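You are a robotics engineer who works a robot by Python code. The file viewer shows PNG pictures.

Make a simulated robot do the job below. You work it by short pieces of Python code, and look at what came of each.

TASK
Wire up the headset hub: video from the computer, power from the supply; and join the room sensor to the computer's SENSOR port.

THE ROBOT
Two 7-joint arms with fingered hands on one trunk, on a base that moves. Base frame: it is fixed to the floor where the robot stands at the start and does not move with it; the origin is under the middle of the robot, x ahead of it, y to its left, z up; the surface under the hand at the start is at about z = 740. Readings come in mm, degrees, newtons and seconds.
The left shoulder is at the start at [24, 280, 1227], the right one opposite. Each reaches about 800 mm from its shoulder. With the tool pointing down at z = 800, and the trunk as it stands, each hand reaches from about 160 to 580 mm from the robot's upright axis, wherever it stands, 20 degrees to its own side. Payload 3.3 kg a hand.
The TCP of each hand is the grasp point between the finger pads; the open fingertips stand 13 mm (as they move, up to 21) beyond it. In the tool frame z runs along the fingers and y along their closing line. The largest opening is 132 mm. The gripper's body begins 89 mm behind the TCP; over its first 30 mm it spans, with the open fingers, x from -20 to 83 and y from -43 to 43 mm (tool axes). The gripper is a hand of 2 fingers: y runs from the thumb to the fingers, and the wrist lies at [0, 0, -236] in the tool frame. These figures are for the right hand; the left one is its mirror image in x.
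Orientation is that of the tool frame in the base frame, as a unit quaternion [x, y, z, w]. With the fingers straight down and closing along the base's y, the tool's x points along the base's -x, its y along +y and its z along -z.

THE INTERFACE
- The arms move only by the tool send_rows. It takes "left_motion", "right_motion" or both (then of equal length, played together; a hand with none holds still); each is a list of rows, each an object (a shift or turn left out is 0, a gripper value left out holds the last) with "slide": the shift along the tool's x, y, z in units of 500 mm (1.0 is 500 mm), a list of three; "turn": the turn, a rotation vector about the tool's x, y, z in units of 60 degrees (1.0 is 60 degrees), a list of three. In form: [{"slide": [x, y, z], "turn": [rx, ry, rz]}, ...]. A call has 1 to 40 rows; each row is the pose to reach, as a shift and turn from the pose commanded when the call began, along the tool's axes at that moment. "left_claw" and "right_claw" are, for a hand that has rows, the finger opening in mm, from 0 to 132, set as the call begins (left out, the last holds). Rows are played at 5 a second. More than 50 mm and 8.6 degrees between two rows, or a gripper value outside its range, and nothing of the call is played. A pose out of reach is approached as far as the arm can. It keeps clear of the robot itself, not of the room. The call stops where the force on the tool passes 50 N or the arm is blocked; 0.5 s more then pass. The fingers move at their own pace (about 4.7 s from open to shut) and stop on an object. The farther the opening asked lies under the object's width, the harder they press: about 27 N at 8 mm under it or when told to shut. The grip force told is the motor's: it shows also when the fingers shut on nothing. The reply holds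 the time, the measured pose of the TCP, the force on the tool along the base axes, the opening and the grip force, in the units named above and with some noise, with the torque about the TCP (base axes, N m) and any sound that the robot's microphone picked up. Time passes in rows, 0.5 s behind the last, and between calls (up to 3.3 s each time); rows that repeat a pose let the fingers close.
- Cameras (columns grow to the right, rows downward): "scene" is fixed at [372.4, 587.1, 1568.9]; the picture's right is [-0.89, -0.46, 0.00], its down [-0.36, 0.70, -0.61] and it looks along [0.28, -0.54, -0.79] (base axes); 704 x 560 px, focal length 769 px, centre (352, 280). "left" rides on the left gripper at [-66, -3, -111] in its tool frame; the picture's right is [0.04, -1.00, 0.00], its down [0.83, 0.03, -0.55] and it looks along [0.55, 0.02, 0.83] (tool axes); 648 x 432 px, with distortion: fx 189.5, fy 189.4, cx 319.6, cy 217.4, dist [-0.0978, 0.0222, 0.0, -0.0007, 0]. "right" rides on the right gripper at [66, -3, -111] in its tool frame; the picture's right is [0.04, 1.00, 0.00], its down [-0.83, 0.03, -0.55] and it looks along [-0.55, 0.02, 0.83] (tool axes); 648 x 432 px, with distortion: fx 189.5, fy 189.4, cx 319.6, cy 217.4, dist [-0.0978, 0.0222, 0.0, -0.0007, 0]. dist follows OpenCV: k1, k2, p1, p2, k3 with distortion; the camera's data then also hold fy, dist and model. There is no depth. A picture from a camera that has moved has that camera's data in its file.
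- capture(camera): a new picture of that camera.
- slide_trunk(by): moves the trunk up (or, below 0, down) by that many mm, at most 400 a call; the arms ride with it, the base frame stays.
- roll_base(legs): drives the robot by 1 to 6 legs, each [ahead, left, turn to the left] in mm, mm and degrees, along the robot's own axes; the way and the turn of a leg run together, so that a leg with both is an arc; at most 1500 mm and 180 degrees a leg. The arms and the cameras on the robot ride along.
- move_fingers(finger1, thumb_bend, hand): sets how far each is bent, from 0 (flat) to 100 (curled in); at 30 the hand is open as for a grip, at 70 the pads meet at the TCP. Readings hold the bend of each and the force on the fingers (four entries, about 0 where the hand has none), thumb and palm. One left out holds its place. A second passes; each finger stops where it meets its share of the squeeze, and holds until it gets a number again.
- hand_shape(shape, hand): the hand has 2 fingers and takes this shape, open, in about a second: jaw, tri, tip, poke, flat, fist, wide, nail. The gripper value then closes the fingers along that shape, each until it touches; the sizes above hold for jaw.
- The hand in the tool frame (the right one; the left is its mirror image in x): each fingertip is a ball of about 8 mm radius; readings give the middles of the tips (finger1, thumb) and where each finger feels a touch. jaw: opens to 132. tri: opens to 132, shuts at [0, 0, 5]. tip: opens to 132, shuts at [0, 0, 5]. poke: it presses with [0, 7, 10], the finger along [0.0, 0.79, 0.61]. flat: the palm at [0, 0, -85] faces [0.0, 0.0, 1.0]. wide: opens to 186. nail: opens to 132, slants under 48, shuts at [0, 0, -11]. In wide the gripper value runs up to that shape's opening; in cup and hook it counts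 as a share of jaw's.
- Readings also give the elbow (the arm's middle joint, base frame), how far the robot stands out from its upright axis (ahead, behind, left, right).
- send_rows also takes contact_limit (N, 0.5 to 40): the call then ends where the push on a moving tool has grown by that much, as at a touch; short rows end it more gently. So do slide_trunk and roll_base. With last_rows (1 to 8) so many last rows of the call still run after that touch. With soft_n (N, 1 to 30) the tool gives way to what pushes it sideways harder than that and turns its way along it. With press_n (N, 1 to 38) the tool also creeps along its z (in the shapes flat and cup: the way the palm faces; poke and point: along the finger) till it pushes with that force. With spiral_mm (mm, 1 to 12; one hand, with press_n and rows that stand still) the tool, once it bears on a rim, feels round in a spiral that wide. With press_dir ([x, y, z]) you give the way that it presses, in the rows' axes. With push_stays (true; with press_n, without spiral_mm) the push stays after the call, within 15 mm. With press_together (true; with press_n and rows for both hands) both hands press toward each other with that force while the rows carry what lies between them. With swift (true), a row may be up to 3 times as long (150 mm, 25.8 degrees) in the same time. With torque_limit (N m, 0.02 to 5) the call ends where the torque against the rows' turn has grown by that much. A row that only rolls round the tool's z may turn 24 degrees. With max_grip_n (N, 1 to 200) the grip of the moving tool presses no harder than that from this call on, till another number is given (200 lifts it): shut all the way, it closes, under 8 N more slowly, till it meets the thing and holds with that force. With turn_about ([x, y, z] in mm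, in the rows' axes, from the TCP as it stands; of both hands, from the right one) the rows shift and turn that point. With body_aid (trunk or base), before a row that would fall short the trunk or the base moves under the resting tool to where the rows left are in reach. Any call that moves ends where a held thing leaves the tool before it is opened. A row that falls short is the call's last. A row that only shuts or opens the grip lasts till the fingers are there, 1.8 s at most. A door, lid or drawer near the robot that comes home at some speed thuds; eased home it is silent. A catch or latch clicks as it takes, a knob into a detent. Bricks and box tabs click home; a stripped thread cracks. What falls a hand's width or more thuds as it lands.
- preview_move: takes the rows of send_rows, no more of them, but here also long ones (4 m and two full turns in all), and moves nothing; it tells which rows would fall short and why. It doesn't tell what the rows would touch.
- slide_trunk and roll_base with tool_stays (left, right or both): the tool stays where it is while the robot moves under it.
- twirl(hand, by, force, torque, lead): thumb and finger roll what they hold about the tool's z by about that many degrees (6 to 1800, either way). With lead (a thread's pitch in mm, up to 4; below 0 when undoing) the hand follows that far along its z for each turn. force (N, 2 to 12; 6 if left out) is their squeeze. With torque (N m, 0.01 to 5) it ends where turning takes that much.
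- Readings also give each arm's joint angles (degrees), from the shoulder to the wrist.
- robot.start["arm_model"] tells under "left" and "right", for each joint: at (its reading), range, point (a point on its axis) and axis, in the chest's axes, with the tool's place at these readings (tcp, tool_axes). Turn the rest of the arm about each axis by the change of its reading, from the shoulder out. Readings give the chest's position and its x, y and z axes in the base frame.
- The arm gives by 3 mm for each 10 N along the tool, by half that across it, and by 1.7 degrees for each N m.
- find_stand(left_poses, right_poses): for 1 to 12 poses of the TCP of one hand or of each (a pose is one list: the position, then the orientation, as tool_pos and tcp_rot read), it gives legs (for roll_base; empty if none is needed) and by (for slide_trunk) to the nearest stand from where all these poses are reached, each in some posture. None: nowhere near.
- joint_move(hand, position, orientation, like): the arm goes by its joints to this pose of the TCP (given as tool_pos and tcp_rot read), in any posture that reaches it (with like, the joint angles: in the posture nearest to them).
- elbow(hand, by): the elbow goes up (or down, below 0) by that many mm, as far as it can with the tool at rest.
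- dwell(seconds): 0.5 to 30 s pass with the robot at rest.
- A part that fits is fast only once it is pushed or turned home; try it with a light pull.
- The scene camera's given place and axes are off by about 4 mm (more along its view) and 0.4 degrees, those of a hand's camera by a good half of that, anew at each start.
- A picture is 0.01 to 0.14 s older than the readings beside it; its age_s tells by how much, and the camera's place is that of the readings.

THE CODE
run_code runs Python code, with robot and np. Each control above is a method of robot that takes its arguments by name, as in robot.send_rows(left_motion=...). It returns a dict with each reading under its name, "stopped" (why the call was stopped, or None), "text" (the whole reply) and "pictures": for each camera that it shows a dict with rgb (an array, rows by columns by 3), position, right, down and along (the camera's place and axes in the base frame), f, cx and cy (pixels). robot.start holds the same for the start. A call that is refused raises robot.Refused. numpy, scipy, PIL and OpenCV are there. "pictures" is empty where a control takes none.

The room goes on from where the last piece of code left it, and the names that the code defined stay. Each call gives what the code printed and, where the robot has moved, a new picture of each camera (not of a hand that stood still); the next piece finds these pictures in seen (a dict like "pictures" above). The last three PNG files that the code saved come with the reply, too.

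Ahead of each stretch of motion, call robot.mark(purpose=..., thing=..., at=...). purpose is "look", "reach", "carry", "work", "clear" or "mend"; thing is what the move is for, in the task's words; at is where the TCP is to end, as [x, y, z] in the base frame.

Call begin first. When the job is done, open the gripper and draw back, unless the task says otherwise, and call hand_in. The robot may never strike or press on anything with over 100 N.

Request:
begin()

```text
The code runs in /workdir/runs/start0.
t: 0.0
left_tool_pos: [355.6, 202.3, 1002.4]
left_tcp_rot: [0.0, 1.0, 0.0, -0.001]
left_contact_force: [-0.8, 0.5, -0.5]
left_torque: [-0.01, 0.02, 0.03]
left_opening: 131.9
left_grip_force: 0.1
left_shape: jaw
left_bend: [30.0, 30.0]
left_finger forces: [0.0, 0.0, 0.0, 0.0, 0.0, 0.0]
left_fingertips: [[0.1, 73.7, 4.5], [-0.4, -74.7, 5.2]]
left_joint angles: [115.3, 27.5, -103.5, 113.3, -79.7, 18.8, -95.0]
left_elbow: [273.7, 390.4, 1331.5]
right_tool_pos: [393.2, -115.1, 1070.7]
right_tcp_rot: [0.0, 1.0, -0.001, 0.0]
right_contact_force: [1.0, 0.2, 0.2]
right_torque: [-0.02, -0.03, 0.0]
right_opening: 132.0
right_grip_force: 0.0
right_shape: jaw
right_bend: [30.0, 30.0]
right_finger forces: [0.0, 0.0, 0.0, 0.0, 0.1, 0.1]
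right_fingertips: [[0.1, 74.0, 5.3], [-0.7, -74.4, 5.1]]
right_joint angles: [125.7, 7.3, -107.7, 89.1, -77.9, 34.4, 80.1]
right_elbow: [268.5, -286.7, 1386.2]
trunk travel left (down, up): [-508.0, 253.0]
robot x, y, heading: [-0.1, 2.2, -0.1]
stands out: [448.0, 280.0, 453.0, 352.0]
chest position: [9.2, 0.7, 1226.6]
chest axes: [[0.9998, 0.0, -0.0219], [0.0, 1.0, -0.0006], [0.0219, 0.0006, 0.9998]]
at 0 s; pictures: scene, right, left
```

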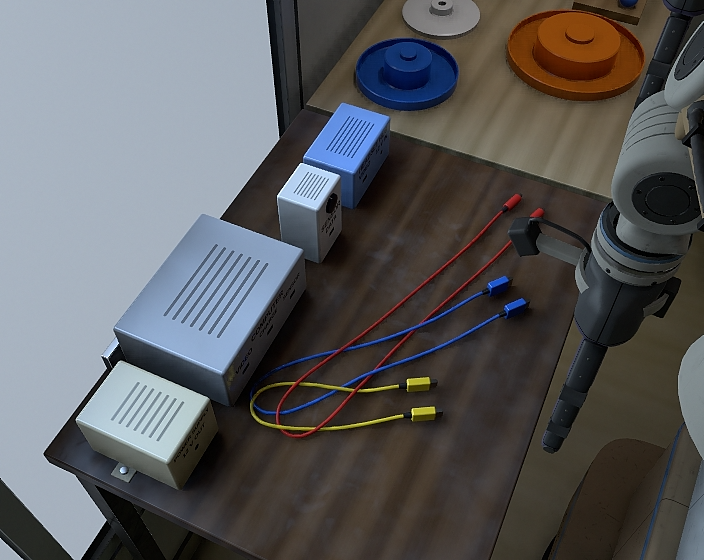

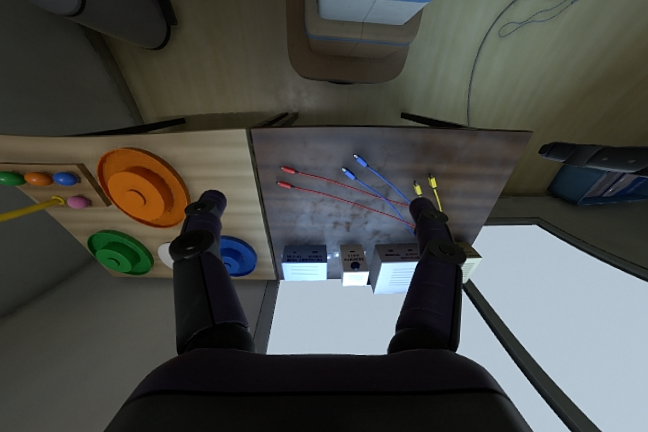

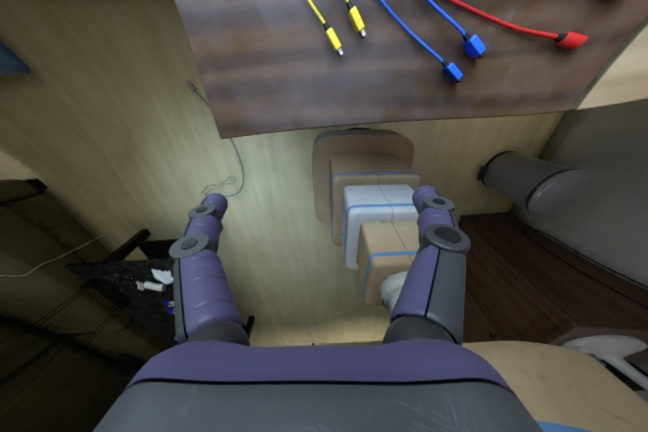

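```python
from PIL import Image
import cv2
print(robot.start.keys())
P=robot.start['pictures']
for k,p in P.items():
    print(k,{a:b for a,b in p.items() if a!='rgb'})
def crop(p,box,s,name):
    im=Image.fromarray(p['rgb'] if isinstance(p,dict) else p).crop(box)
    im=im.resize((int(im.width*s),int(im.height*s)),Image.BICUBIC); im.save(name)
crop(P['scene'],(60,300,300,520),5,'a.png')
crop(P['scene'],(220,90,420,330),5,'b.png')
crop(P['scene'],(380,180,560,440),5,'c.png')
print(robot.start['arm_model'])
```

```text
dict_keys(['stopped', 'text', 't', 'left_tool_pos', 'left_tcp_rot', 'left_contact_force', 'left_torque', 'left_opening', 'left_grip_force', 'left_shape', 'left_bend', 'left_finger forces', 'left_fingertips', 'left_joint angles', 'left_elbow', 'right_tool_pos', 'right_tcp_rot', 'right_contact_force', 'right_torque', 'right_opening', 'right_grip_force', 'right_shape', 'right_bend', 'right_finger forces', 'right_fingertips', 'right_joint angles', 'right_elbow', 'trunk travel left (down, up)', 'robot x, y, heading', 'stands out', 'chest position', 'chest axes', 'pictures', 'arm_model'])
scene {'position': array([ 372.4,  587.1, 1568.9]), 'right': array([-0.8868, -0.4621,  0.    ]), 'down': array([-0.3648,  0.7001, -0.6138]), 'along': array([ 0.2836, -0.5443, -0.7895]), 'f': 769.3, 'cx': 352.0, 'cy': 280.0, 'age_s': 0.055}
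right {'position': array([ 327.4, -118.7, 1182.5]), 'right': array([-0.0402,  0.9992, -0.0017]), 'down': array([0.8335, 0.0345, 0.5513]), 'along': array([ 0.551 ,  0.0208, -0.8343]), 'f': 189.5, 'cx': 319.6, 'cy': 217.4, 'fy': 189.4, 'dist': array([-0.0978,  0.0222,  0.    , -0.0007,  0.    ]), 'model': 'radial', 'age_s': 0.044}
left {'position': array([ 421.8,  200.6, 1113.6]), 'right': array([-4.160e-02, -9.992e-01, -2.000e-04]), 'down': array([-0.8317,  0.0345,  0.5541]), 'along': array([-0.5537,  0.0233, -0.8324]), 'f': 189.5, 'cx': 319.6, 'cy': 217.4, 'fy': 189.4, 'dist': array([-0.0978,  0.0222,  0.    , -0.0007,  0.    ]), 'model': 'radial', 'age_s': 0.034}
{'left': {'at': [115.34, 27.54, -103.45, 113.3, -79.68, 18.81, -95.04], 'range': [[-66.0, 170.0], [-23.0, 147.0], [-147.0, 147.0], [2.0, 144.0], [-84.0, 84.0], [-115.0, 115.0], [-172.0, 172.0]], 'point': [[15.1, 213.5, 1.0], [15.1, 279.5, 1.1], [85.0, 319.9, 34.5], [262.4, 389.7, 112.1], [318.2, 199.0, 88.9], [342.6, 201.1, 22.5], [343.9, 201.1, -32.5]], 'axis': [[0.0, -1.0, -0.0006], [-0.4316, -0.0005, 0.9021], [-0.7998, -0.4622, -0.3829], [0.3227, 0.2068, -0.9236], [-0.9348, -0.0833, -0.3453], [-0.0882, 0.9961, -0.0017], [-0.0243, -0.0005, 0.9997]], 'slides': [False, False, False, False, False, False, False], 'tcp': [348.3, 201.2, -213.8], 'tool_axes': [[-0.9997, -0.0004, -0.0243], [-0.0004, 1.0, 0.0005], [0.0243, 0.0005, -0.9997]]}, 'right': {'at': [125.7, 7.33, -107.72, 89.12, -77.94, 34.37, 80.06], 'range': [[-66.0, 170.0], [-23.0, 147.0], [-147.0, 147.0], [2.0, 144.0], [-84.0, 84.0], [-115.0, 115.0], [-172.0, 172.0]], 'point': [[15.1, -214.8, 0.8], [15.1, -280.9, 0.7], [85.3, -292.1, 51.6], [256.8, -291.4, 165.2], [336.8, -108.7, 149.0], [377.5, -115.7, 91.6], [378.9, -115.7, 36.6]], 'axis': [[0.0, -1.0,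 -0.0006], [0.5868, 0.0005, -0.8098], [0.8031, -0.1279, 0.5819], [-0.5275, 0.3014, 0.7943], [0.7988, -0.1424, 0.5845], [0.1727, 0.985, 0.0039], [0.0246, -0.0003, -0.9997]], 'slides': [False, False, False, False, False, False, False], 'tcp': [383.4, -115.8, -144.7], 'tool_axes': [[-0.9997, 0.0002, -0.0246], [0.0002, 1.0, -0.0003], [0.0246, -0.0003, -0.9997]]}}
at 0 s; pictures: a.png, b.png, c.png
```

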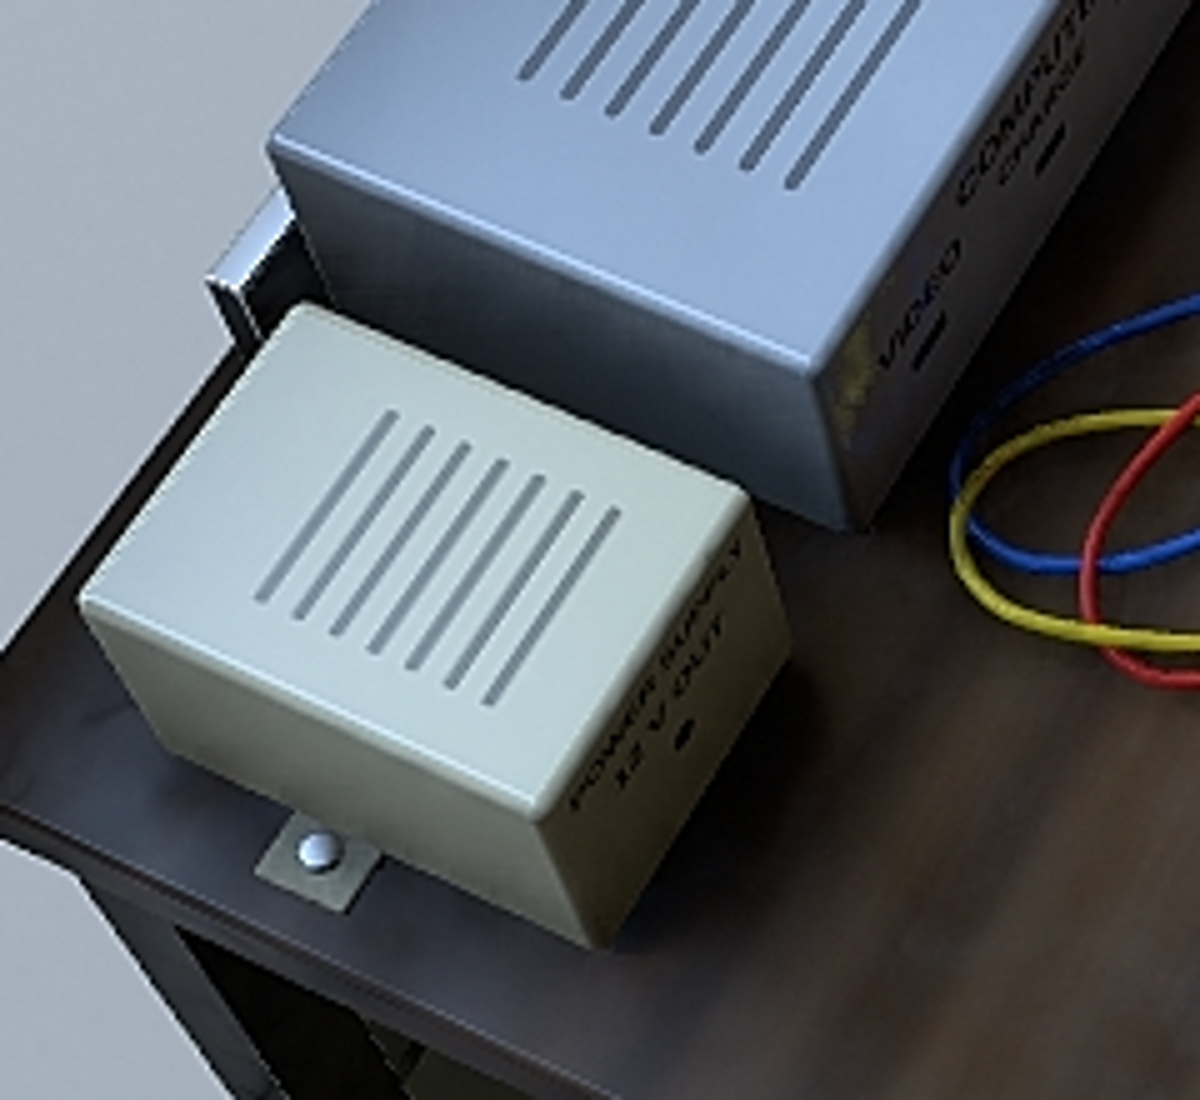

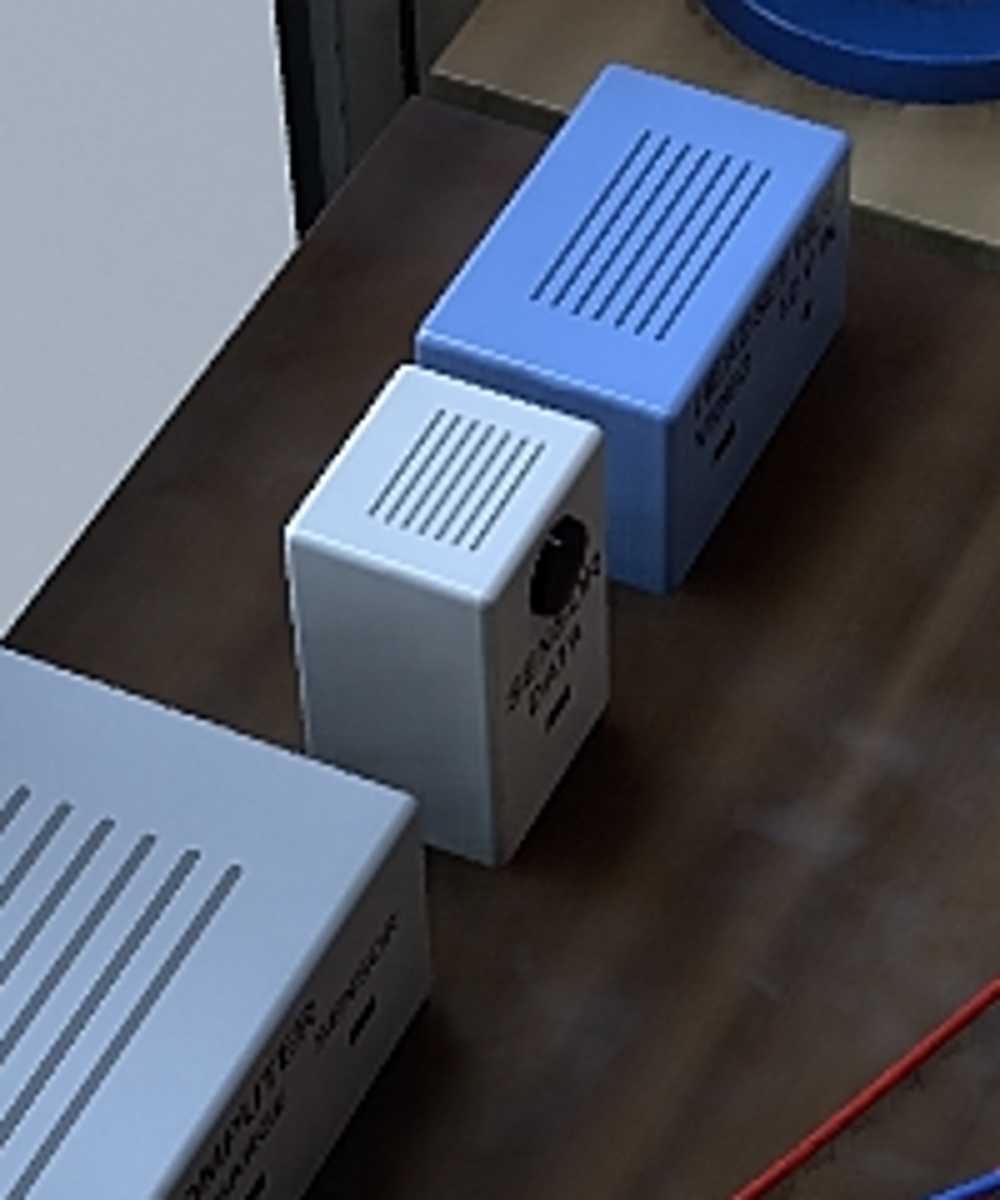

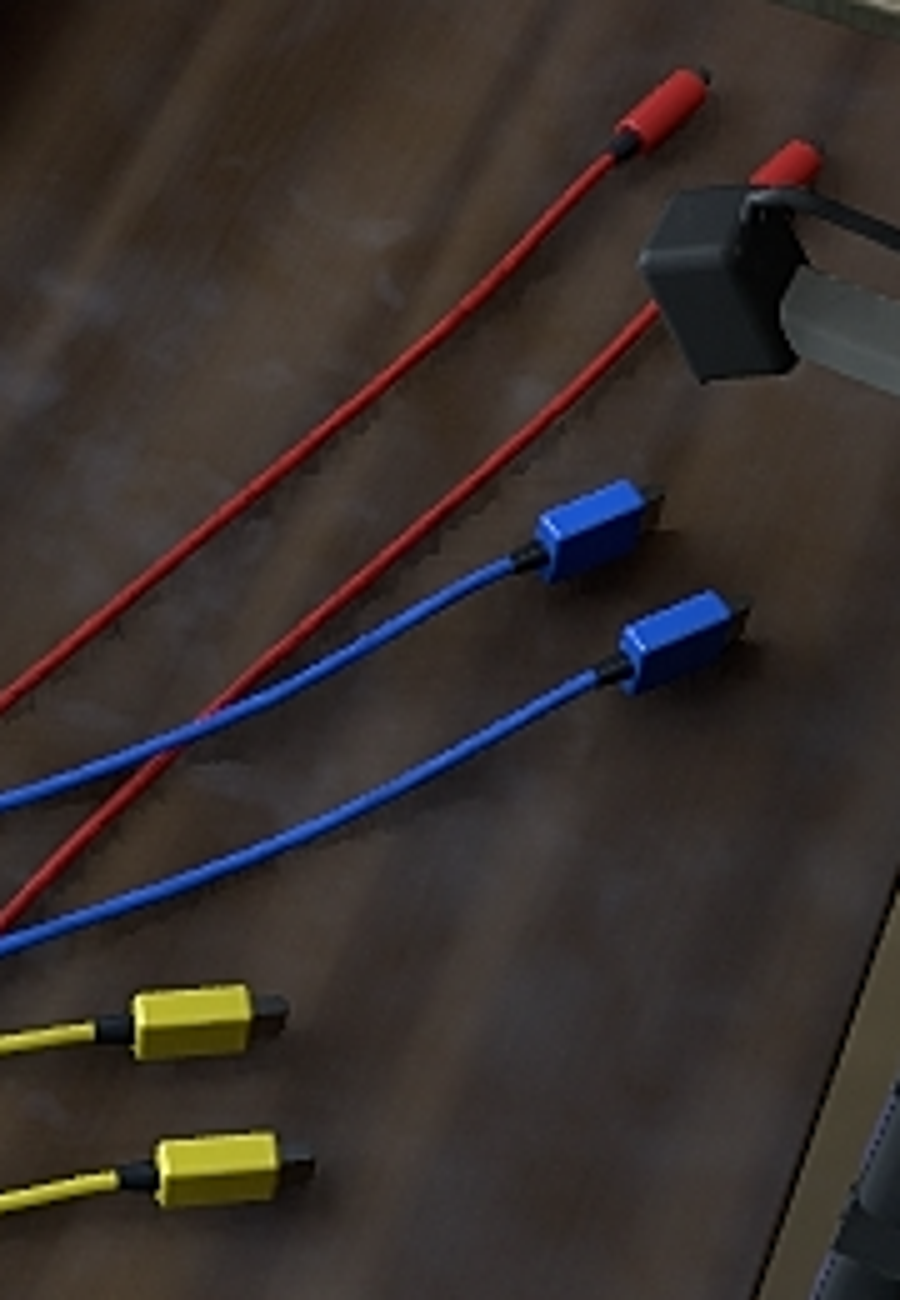

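```python
from scipy.spatial.transform import Rotation as Rot, Slerp
def avg(cam,n=6):
    ps=[robot.capture(camera=cam)['pictures'][cam] for i in range(n)]
    p=dict(ps[-1]); p['rgb']=np.mean([q['rgb'].astype(float) for q in ps],0).round().astype(np.uint8)
    for k in ['position','right','down','along']:
        p[k]=np.mean([q[k] for q in ps],0)
    return p
def Kof(p): return np.array([[p['f'],0,p['cx']],[0,p.get('fy',p['f']),p['cy']],[0,0,1]])
def Rof(p): return np.array([p['right'],p['down'],p['along']],float)
def ray(p,u,v):
    if 'dist' in p:
        xy=cv2.undistortPointsIter(np.array([[[u,v]]],float),Kof(p),np.array(p['dist'],float),None,None,(3,100,1e-9))[0,0]
    else: xy=np.array([(u-p['cx'])/p['f'],(v-p['cy'])/p['f']])
    d=Rof(p).T@np.array([xy[0],xy[1],1]); return d/np.linalg.norm(d)
def onplane(p,u,v,val,ax=2):
    d=ray(p,u,v); o=np.array(p['position']); return o+d*(val-o[ax])/d[ax]
def proj(p,X):
    X=np.atleast_2d(np.array(X,float)); c=(X-p['position'])@Rof(p).T
    x=c[:,0]/c[:,2]; y=c[:,1]/c[:,2]
    if 'dist' in p:
        k1,k2,p1,p2,k3=p['dist']; r2=x*x+y*y; s=1+k1*r2+k2*r2*r2+k3*r2**3
        x,y=x*s+2*p1*x*y+p2*(r2+2*x*x), y*s+p1*(r2+2*y*y)+2*p2*x*y
    return np.c_[p['f']*x+p['cx'],p.get('fy',p['f'])*y+p['cy']]
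def tri(obs):
    A=np.zeros((3,3));b=np.zeros(3)
    for p,u,v in obs:
        d=ray(p,u,v);M=np.eye(3)-np.outer(d,d);A+=M;b+=M@p['position']
    X=np.linalg.solve(A,b)
    return X,[round(float(np.linalg.norm(np.cross(X-p['position'],ray(p,u,v)))),1) for p,u,v in obs]
np.set_printoptions(precision=2,suppress=True)
S0=avg('scene');R0=avg('right');L0=avg('left')
def crop(p,box,s,name,gamma=1.0):
    a=p['rgb'] if isinstance(p,dict) else p
    a=(255*(a/255.)**gamma).astype(np.uint8)
    im=Image.fromarray(a).crop(box)
    im=im.resize((int(im.width*s),int(im.height*s)),Image.BICUBIC); im.save(name)
crop(R0,(265,225,495,305),6,'a.png',0.7)
crop(L0,(290,0,610,100),4.5,'b.png')
crop(S0,(230,320,460,450),6,'c.png',0.7)
```

```text
at 0 s; pictures: a.png, b.png, c.png
```

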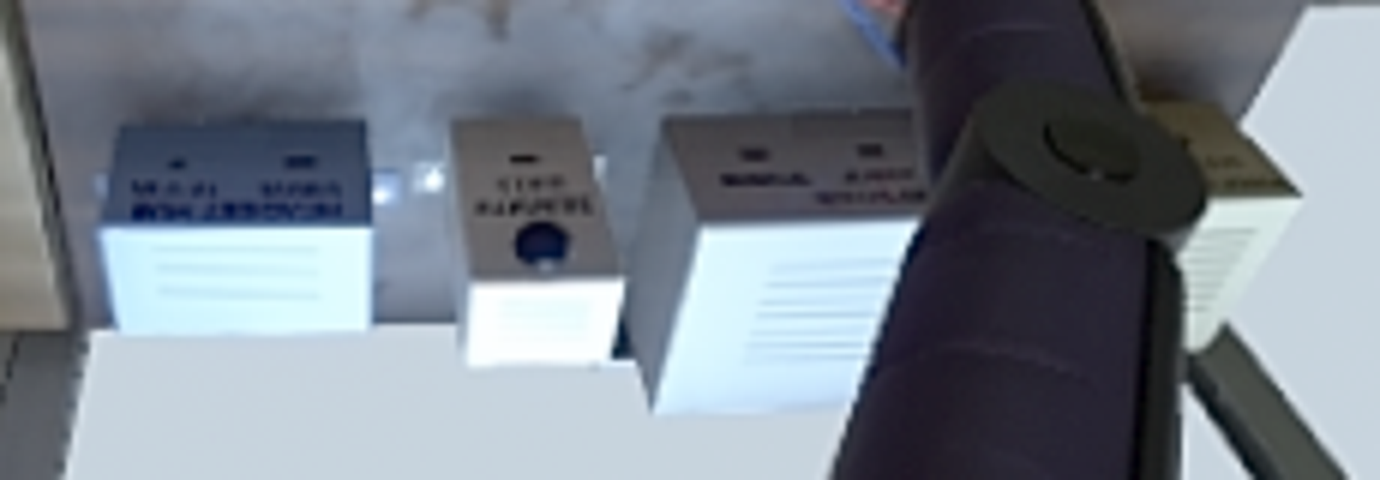

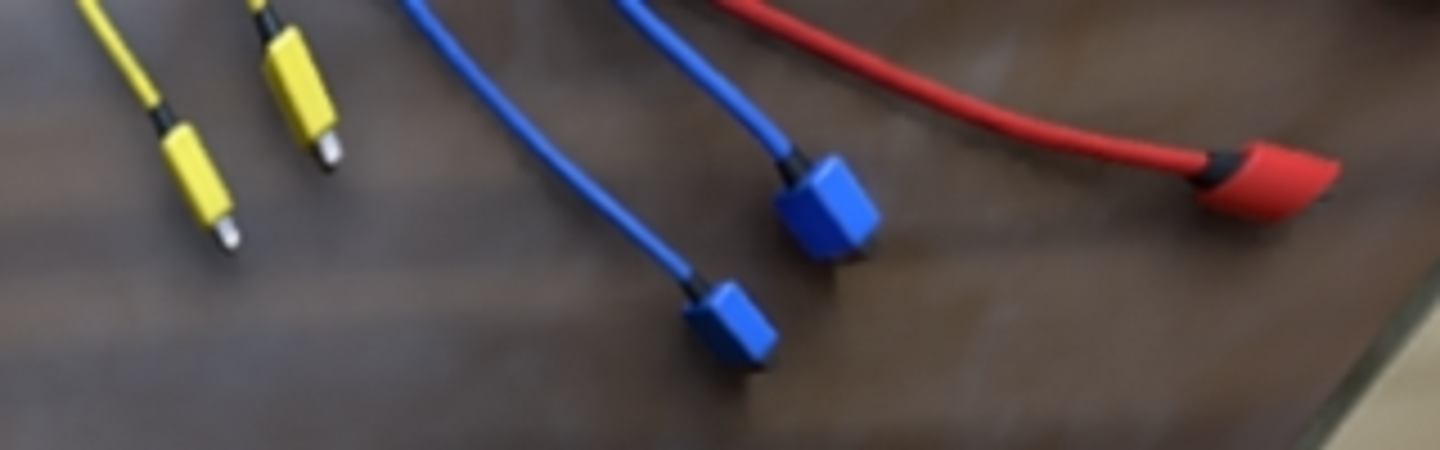

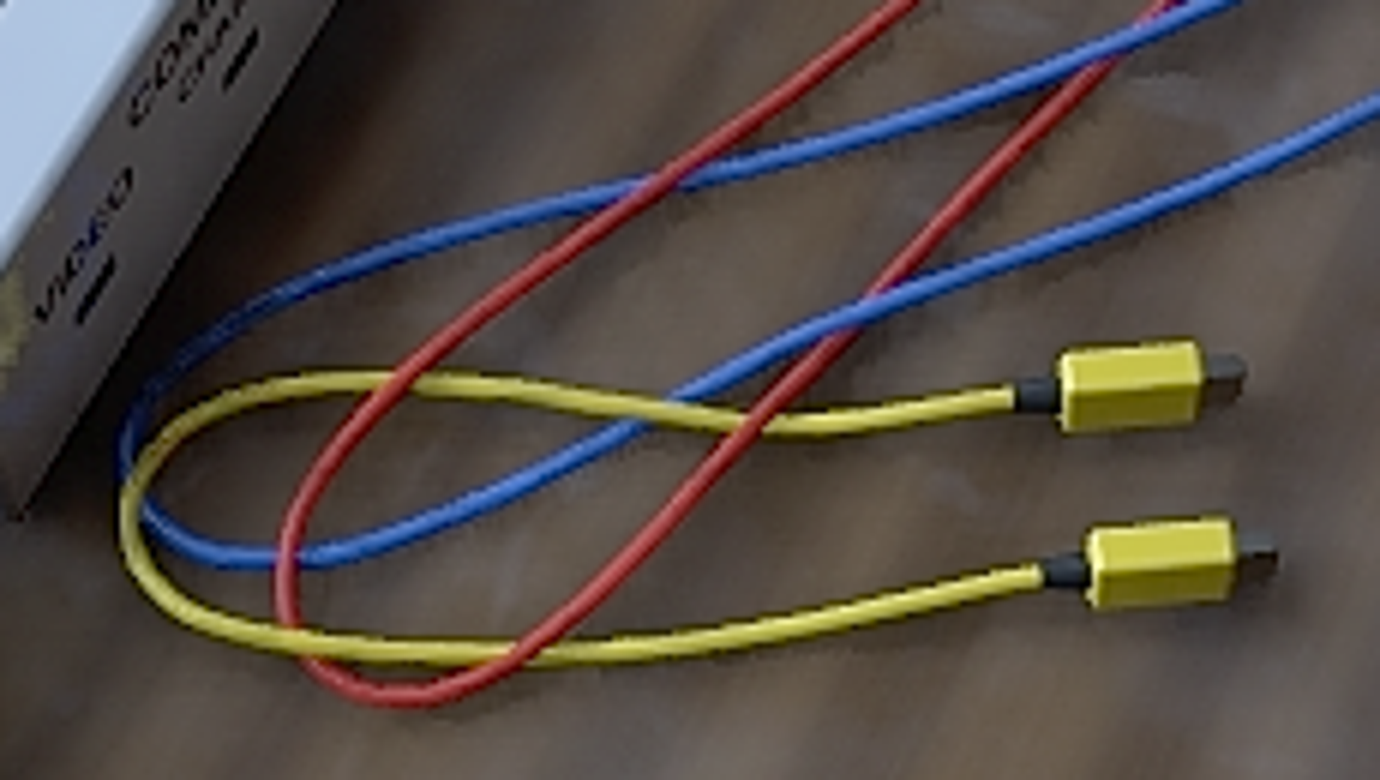

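```python
def S(x,y,box,s): return (box[0]+x/s-0.5, box[1]+y/s-0.5)
# plugs
bs=(380,180);bl=(290,0)
obs={'Y1':[(S0,*S(1130,388,(230,320),6)),(L0,*S(300,85,bl,4.5))],
'Y2':[(S0,*S(1160,563,(230,320),6)),(L0,*S(198,175,bl,4.5))],
'Y1tip':[(S0,*S(1243,378,(230,320),6)),(L0,*S(334,165,bl,4.5))],
'Y2tip':[(S0,*S(1276,555,(230,320),6)),(L0,*S(234,250,bl,4.5))],
'Y1back':[(S0,*S(1015,397,(230,320),6)),(L0,*S(262,10,bl,4.5))],
'Y2back':[(S0,*S(1043,573,(230,320),6)),(L0,*S(155,106,bl,4.5))],
'B1':[(S0,*S(590,530,bs,5)),(L0,*S(828,208,bl,4.5))],
'B2':[(S0,*S(675,641,bs,5)),(L0,*S(730,323,bl,4.5))],
'B1back':[(S0,*S(513,565,bs,5)),(L0,*S(785,155,bl,4.5))],
'B2back':[(S0,*S(596,676,bs,5)),(L0,*S(687,277,bl,4.5))],
}
for k,o in obs.items(): print(k,tri(o), onplane(*o[0],748))
print('R1',onplane(S0,*S(663,108,bs,5),747),onplane(S0,*S(612,155,bs,5),747),onplane(S0,*S(708,75,bs,5),747))
print('R2',onplane(L0,*S(1270,180,bl,4.5),747),onplane(L0,*S(1203,166,bl,4.5),747))
# box bottom corners
for n,(x,y,b) in {'ps_l':(600,948,(60,300)),'ps_r':(793,652,(60,300)),'pc_l':(860,530,(60,300)),'pc_r':(431,995,(220,90)),'se_l':(503,866,(220,90)),'se_r':(610,703,(220,90)),'hub_l':(672,596,(220,90)),'hub_r':(845,320,(220,90))}.items():
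    print(n,onplane(S0,*S(x,y,b,5),740))
for n,uv in {'c1':(46,457),'c2':(303,110),'e':(492,558),'e2':(577,290)}.items(): print(n,onplane(S0,*uv,740))
# top-down rectification
def rect(p,xr,yr,z,s=2):
    xs=np.arange(xr[1],xr[0],-1/s);ys=np.arange(yr[1],yr[0],-1/s)
    YY,XX=np.meshgrid(ys,xs);uv=proj(p,np.c_[XX.ravel(),YY.ravel(),np.full(XX.size,z)]).astype(np.float32)
    im=cv2.remap(p['rgb'],uv[:,0].reshape(XX.shape),uv[:,1].reshape(XX.shape),cv2.INTER_CUBIC)
    return im
def grid(im,xr,yr,s,step=50):
    im=im.copy()
    for x in np.arange(np.ceil(xr[0]/step)*step,xr[1],step):
        r=int((xr[1]-x)*s);cv2.line(im,(0,r),(12,r),(0,255,0),1);cv2.putText(im,'%d'%x,(14,r+4),0,0.45,(0,255,0),1)
        for y in np.arange(np.ceil(yr[0]/step)*step,yr[1],step):
            cv2.circle(im,(int((yr[1]-y)*s),r),1,(0,255,0),-1)
    for y in np.arange(np.ceil(yr[0]/step)*step,yr[1],step):
        c=int((yr[1]-y)*s);cv2.line(im,(c,0),(c,12),(0,255,0),1);cv2.putText(im,'%d'%y,(c-12,26),0,0.45,(0,255,0),1)
    return im
def top(p,name,xr=(300,900),yr=(-400,450),z=745,s=1.6,step=50):
    Image.fromarray(grid(rect(p,xr,yr,z,s),xr,yr,s,step)).save(name)
top(S0,'a.png');top(R0,'b.png')
```

```text
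Y1 (array([512.72, 148.96, 785.97]), [1.7, 1.7]) [521.33 127.03 748.  ]
Y2 (array([493.07, 178.57, 782.16]), [1.2, 1.2]) [499.51 160.55 748.  ]
Y1tip (array([493.43, 138.89, 789.91]), [1.8, 1.8]) [501.85 114.24 748.  ]
Y2tip (array([473.69, 167.89, 784.34]), [1.3, 1.3]) [479.8  148.28 748.  ]
Y1back (array([531.38, 159.38, 781.69]), [3.0, 3.0]) [541.22 139.76 748.  ]
Y2back (array([511.04, 190.72, 781.31]), [2.2, 2.2]) [519.17 173.29 748.  ]
B1 (array([467.98,  42.15, 876.25]), [3.4, 3.4]) [489.52 -60.92 748.  ]
B2 (array([444.18,  55.76, 869.64]), [0.1, 0.1]) [456.5  -36.67 748.  ]
B1back (array([484.76,  34.22, 842.38]), [4.0, 4.0]) [503.52 -40.35 748.  ]
B2back (array([457.59,  56.8 , 847.36]), [1.4, 1.4]) [470.88 -16.47 748.  ]
R1 [ 526.77 -218.65  747.  ] [ 533.37 -193.98  747.  ] [ 519.64 -237.54  747.  ]
R2 [ 485.02 -183.99  747.  ] [ 490.71 -160.65  747.  ]
ps_l [704.62 370.07 740.  ]
ps_r [706.9  288.53 740.  ]
pc_l [710.61 253.81 740.  ]
pc_r [718.98  57.51 740.  ]
se_l [723.51   9.12 740.  ]
se_r [725.51 -57.95 740.  ]
hub_l [ 729.05 -103.44  740.  ]
hub_r [ 735.36 -233.1   740.  ]
c1 [864.37 409.5  740.  ]
c2 [ 905.72 -261.72  740.  ]
e [364.52 279.41 740.  ]
e2 [ 392.66 -109.66  740.  ]
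at 0 s; pictures: a.png, b.png
```

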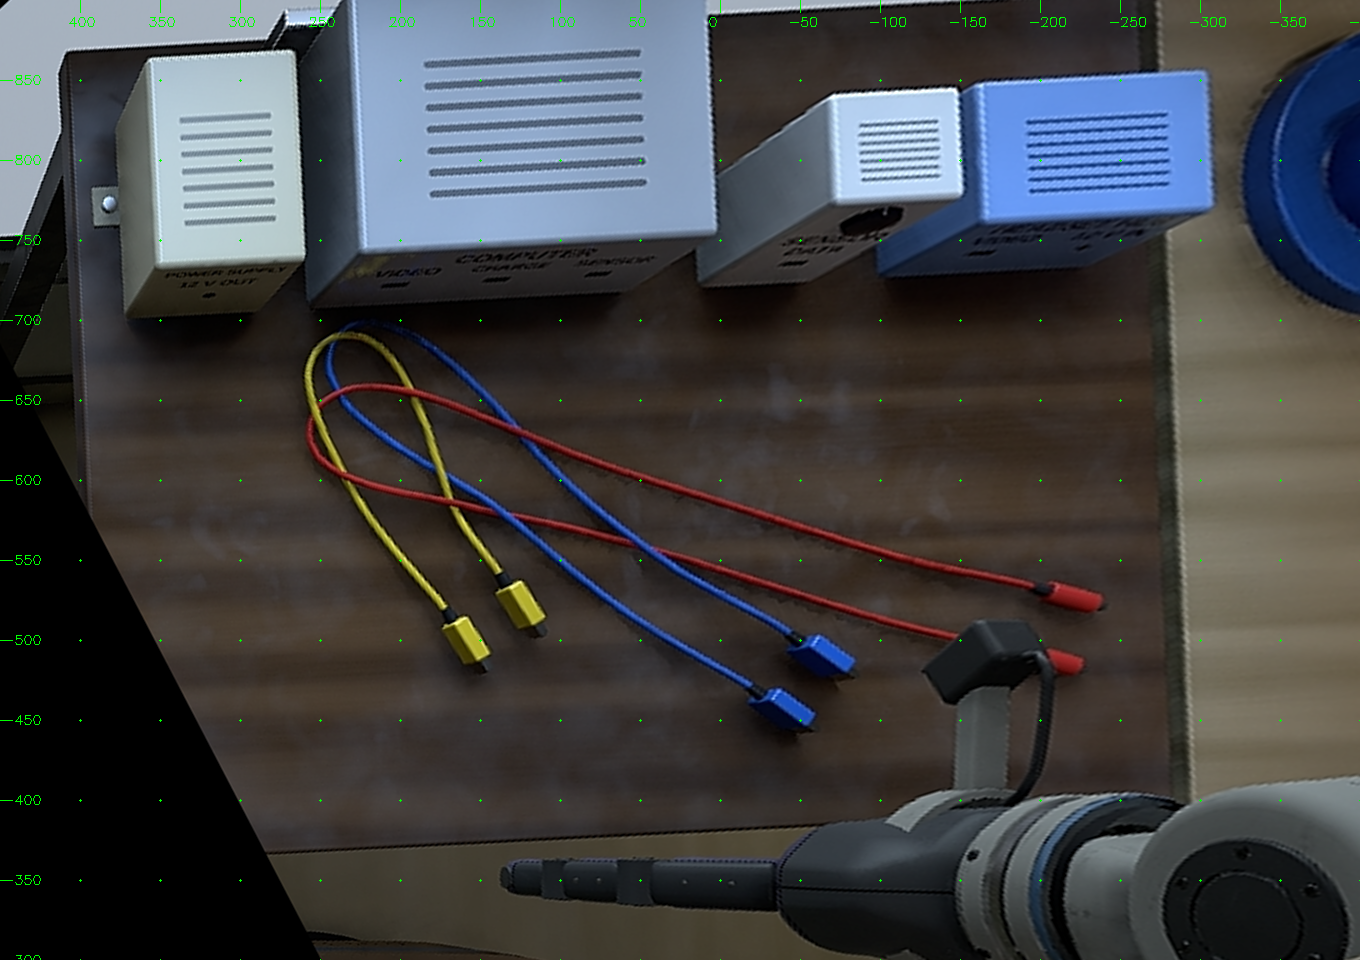

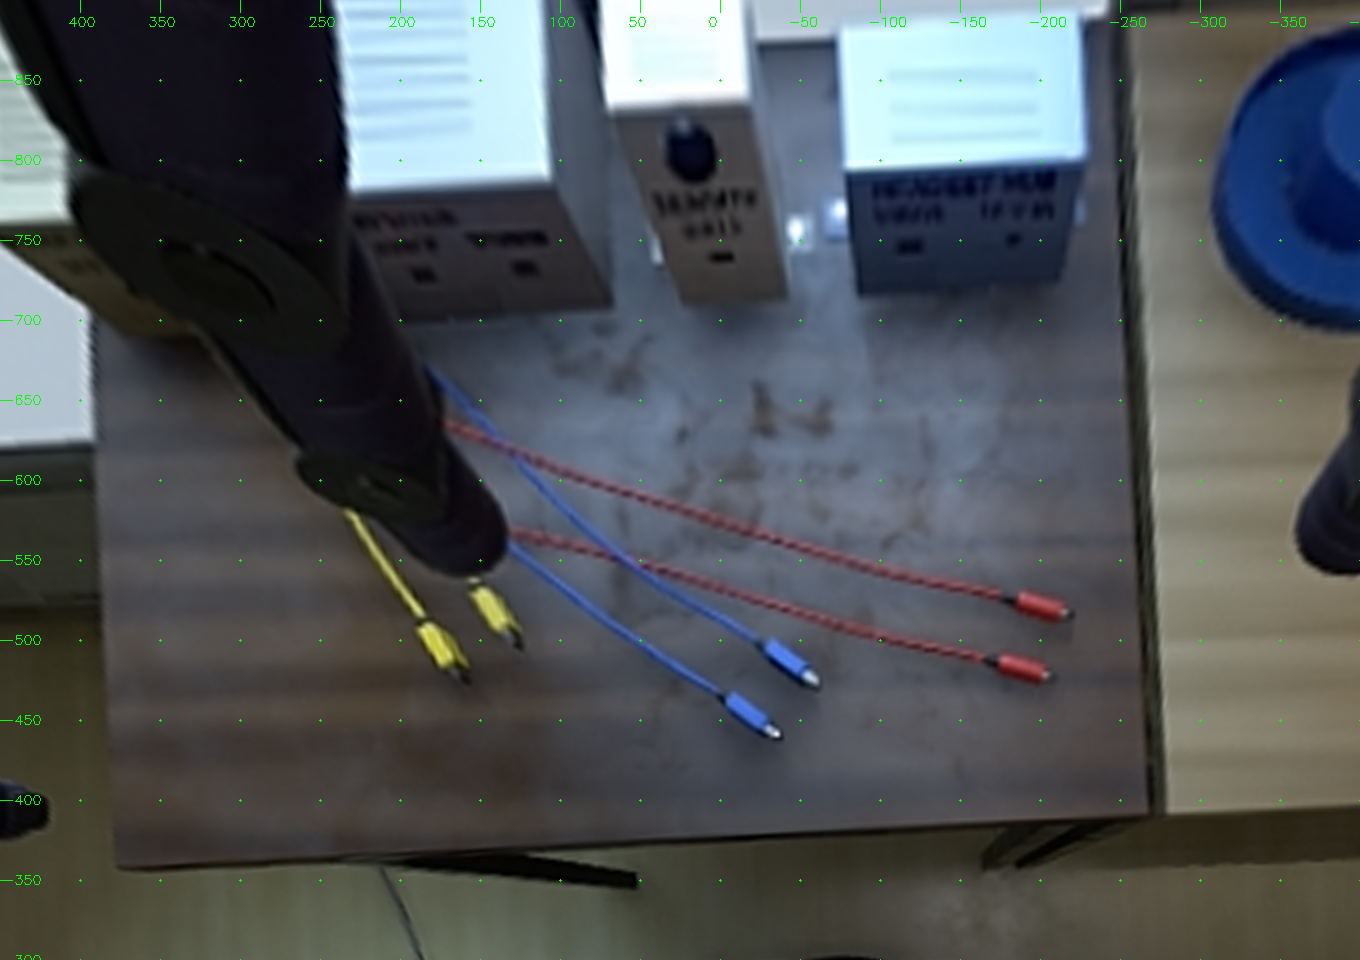

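```python
def fromtop(p,c,r,xr=(300,900),yr=(-400,450),z=745,s=1.6):
    return (p,*proj(p,[xr[1]-r/s,yr[1]-c/s,z])[0])
pairs={'Y1':((520,604),(495,609)),'Y2':((466,641),(441,648)),'B1':((822,656),(785,661)),'B2':((783,710),(747,713)),'R1':((1075,597),(1040,607)),
'pc_sensor':((597,273),(526,268)),'pc_charge':((495,280),(424,274)),'se_data':((793,264),(721,257)),'hub_video':((981,253),(909,246)),'hub_12':((1083,247),(1013,240)),
'hub_bl':((881,278),(859,295)),'se_bl':((703,286),(681,303)),'hub_tl':((982,222),(845,172)),'hub_tr':((1213,207),(1087,158)),'se_tl':((836,201),(611,110)),'se_tr':((962,195),(750,102)),'pc_tr':((716,233),(551,179))}
for k,(a,b) in pairs.items():
    o=[fromtop(S0,*a),fromtop(R0,*b)]
    print(k,tri(o))
    if k in obs: print('   3:',tri(o+[obs[k][1]]),' RL',tri([o[1],obs[k][1]]))
print('R2',tri([fromtop(R0,1020,669),(L0,*S(1270,180,bl,4.5))]))
top(L0,'a.png',z=760,xr=(380,620),yr=(-260,240),s=2.7)
top(R0,'b.png',z=760,xr=(380,620),yr=(-260,240),s=2.7)
top(S0,'c.png',z=760,xr=(380,620),yr=(-260,240),s=2.7)
```

```text
Y1 (array([517.19, 133.15, 757.43]), [3.0, 3.0])
   3: (array([518.4 , 137.65, 755.54]), [6.0, 4.0, 7.0])  RL (array([522.04, 142.71, 741.45]), [1.0, 1.0])
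Y2 (array([494.03, 166.18, 757.13]), [3.5, 3.5])
   3: (array([495.47, 170.56, 756.11]), [5.6, 4.9, 6.7])  RL (array([498.46, 176.52, 741.57]), [2.0, 2.0])
B1 (array([483.14, -45.04, 766.38]), [3.9, 3.9])
   3: (array([485.41, -42.67, 758.76]), [8.2, 3.3, 7.5])  RL (array([487.12, -41.12, 747.1 ]), [0.9, 0.9])
B2 (array([451.23, -22.15, 766.18]), [2.9, 2.9])
   3: (array([453.34, -19.19, 758.62]), [7.8, 2.8, 7.9])  RL (array([454.94, -17.26, 746.12]), [0.8, 0.8])
R1 (array([ 517.78, -198.27,  764.93]), [5.6, 5.6])
pc_sensor (array([708.33, 102.21, 779.38]), [6.0, 6.0])
pc_charge (array([705.06, 162.04, 778.4 ]), [5.5, 5.5])
se_data (array([712.32, -11.87, 782.27]), [6.3, 6.3])
hub_video (array([ 717.6 , -120.73,  784.18]), [6.9, 6.9])
hub_12 (array([ 721.22, -180.75,  784.11]), [7.0, 7.0])
hub_bl (array([717.13, -89.31, 752.03]), [6.2, 6.2])
se_bl (array([711.53,  20.83, 752.95]), [6.3, 6.3])
hub_tl (array([718.8 , -87.25, 822.17]), [6.2, 6.2])
hub_tr (array([ 725.77, -213.73,  823.76]), [7.3, 7.3])
se_tl (array([714.5 ,  20.79, 854.32]), [6.5, 6.5])
se_tr (array([717.11, -45.55, 855.55]), [6.7, 6.7])
pc_tr (array([711.21,  64.1 , 825.44]), [5.8, 5.8])
R2 (array([ 484.43, -188.28,  742.14]), [1.5, 1.5])
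at 0 s; pictures: a.png, b.png, c.png
```

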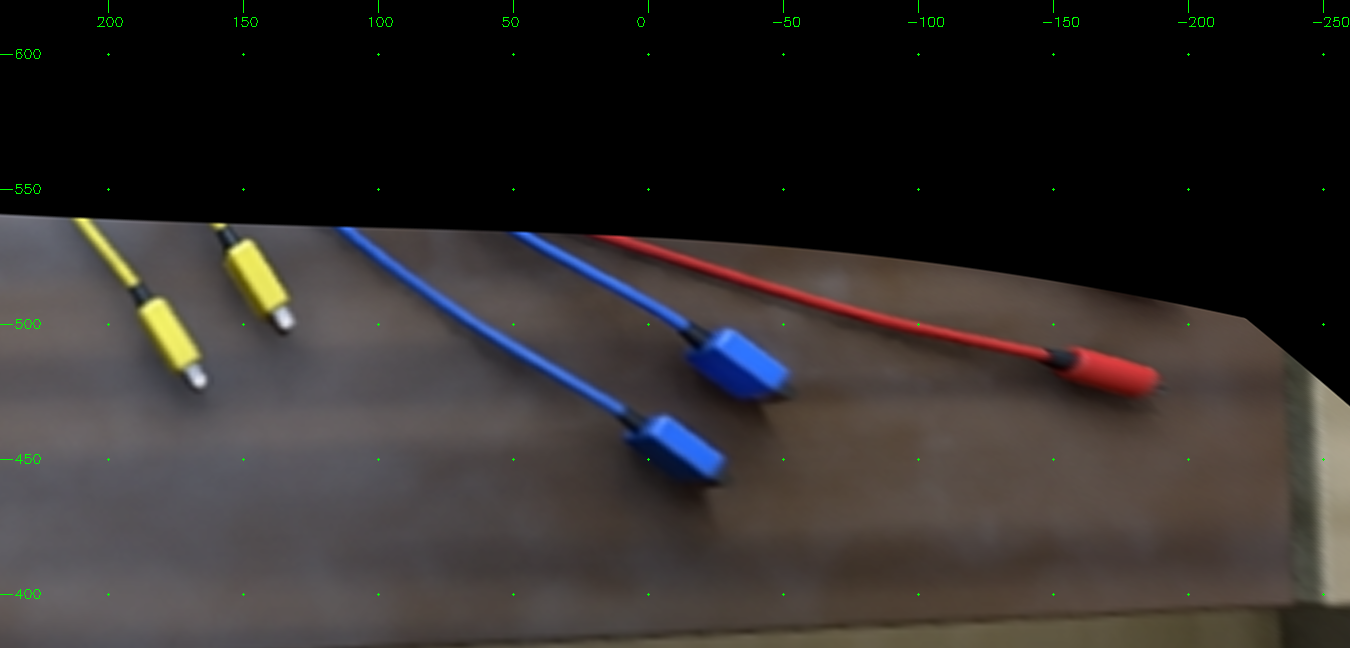

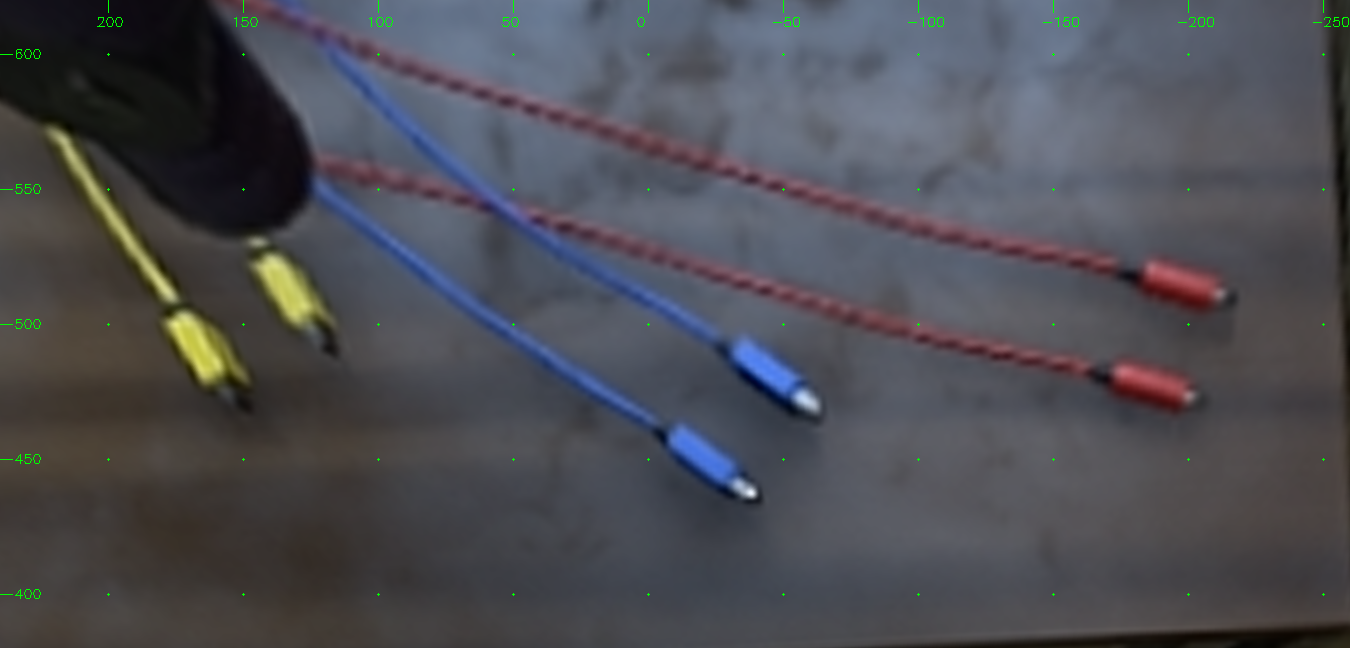

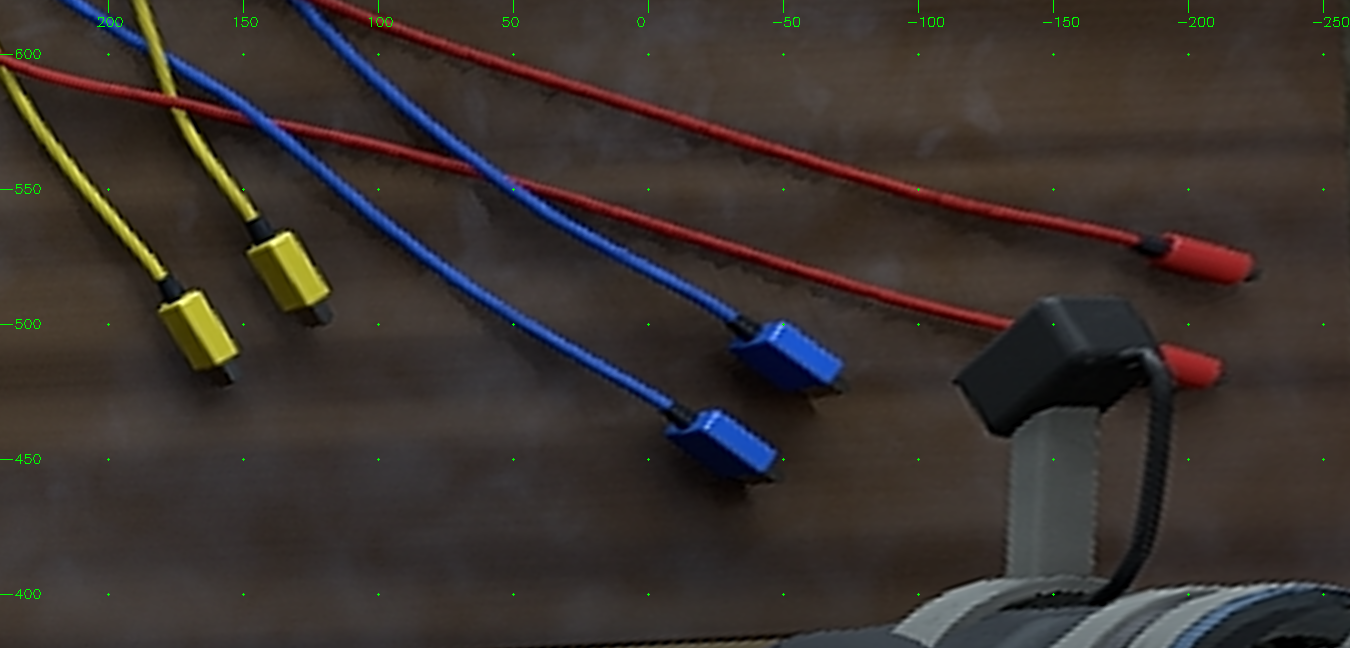

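```python
def rectp(p,O,U,V,ur,vr,s,gamma=1):
    us=np.arange(ur[0],ur[1],1/s);vs=np.arange(vr[1],vr[0],-1/s)
    UU,VV=np.meshgrid(us,vs);X=np.array(O)+UU.reshape(-1,1)*np.array(U)+VV.reshape(-1,1)*np.array(V)
    uv=proj(p,X).astype(np.float32)
    a=(255*(p['rgb']/255.)**gamma).astype(np.uint8)
    return cv2.remap(a,uv[:,0].reshape(UU.shape),uv[:,1].reshape(UU.shape),cv2.INTER_CUBIC)
U=np.array([735.36-704.62,-233.1-370.07,0]);U/=np.linalg.norm(U)
a=rectp(S0,[704.3,370,740],U,[0,0,1],(-10,330),(-10,90),4,0.6)
b=rectp(S0,[704.3,370,740],U,[0,0,1],(300,640),(-10,120),4,0.6)
Image.fromarray(np.vstack([a,b])).save('a.png')
def ori(hand,head,pitch=0,roll=0):
    # head: direction the camera/plug faces; pitch: fingers lean forward along it; roll about that direction
    R0_=np.array([[-1,0,0],[0,1,0],[0,0,-1.]]).T if hand=='right' else np.array([[1,0,0],[0,-1,0],[0,0,-1.]]).T
    return Rot.from_euler('z',head,degrees=True)*Rot.from_euler('x',roll,degrees=True)*Rot.from_euler('y',-pitch,degrees=True)*Rot.from_matrix(R0_)
print(ori('right',0,30).as_matrix())
for pitch in (0,20,35):
    rp=[[515,-200,745,*ori('right',-104,pitch).as_quat()],[483,-188,745,*ori('right',-104,pitch).as_quat()],[705,-180,770,*ori('right',3,pitch).as_quat()],[700,-120,770,*ori('right',3,pitch).as_quat()],[454,-17,745,*ori('right',-128,pitch).as_quat()]]
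    lp=[[520,141,745,*ori('left',-148,pitch).as_quat()],[487,-41,745,*ori('left',-128,pitch).as_quat()],[685,335,770,*ori('left',3,pitch).as_quat()],[690,102,770,*ori('left',3,pitch).as_quat()],[695,-12,770,*ori('left',3,pitch).as_quat()]]
    for kw in (dict(right_poses=rp),dict(left_poses=lp),dict(right_poses=rp,left_poses=lp)):
        try: print(pitch,list(kw),robot.find_stand(**kw)['text'])
        except Exception as e: print(e)
```

```text
[[-0.87  0.    0.5 ]
 [ 0.    1.    0.  ]
 [-0.5   0.   -0.87]]
0 ['right_poses'] legs: [[225.0, 75.0, 0.0], [0.0, 0.0, 15.0]]
by: 0.0
0 ['left_poses'] legs: [[150.0, 0.0, 0.0], [0.0, 0.0, -30.0]]
by: -100.0
0 ['right_poses', 'left_poses'] legs: None
by: None
20 ['right_poses'] legs: [[0.0, 0.0, 60.0]]
by: 0.0
20 ['left_poses'] legs: [[150.0, 0.0, 0.0], [0.0, 0.0, -15.0]]
by: -200.0
20 ['right_poses', 'left_poses'] legs: None
by: None
35 ['right_poses'] legs: [[0.0, 0.0, 60.0]]
by: 0.0
35 ['left_poses'] legs: [[150.0, 0.0, 0.0], [0.0, 0.0, -15.0]]
by: -100.0
35 ['right_poses', 'left_poses'] legs: None
by: None
at 0 s; pictures: scene, a.png
```

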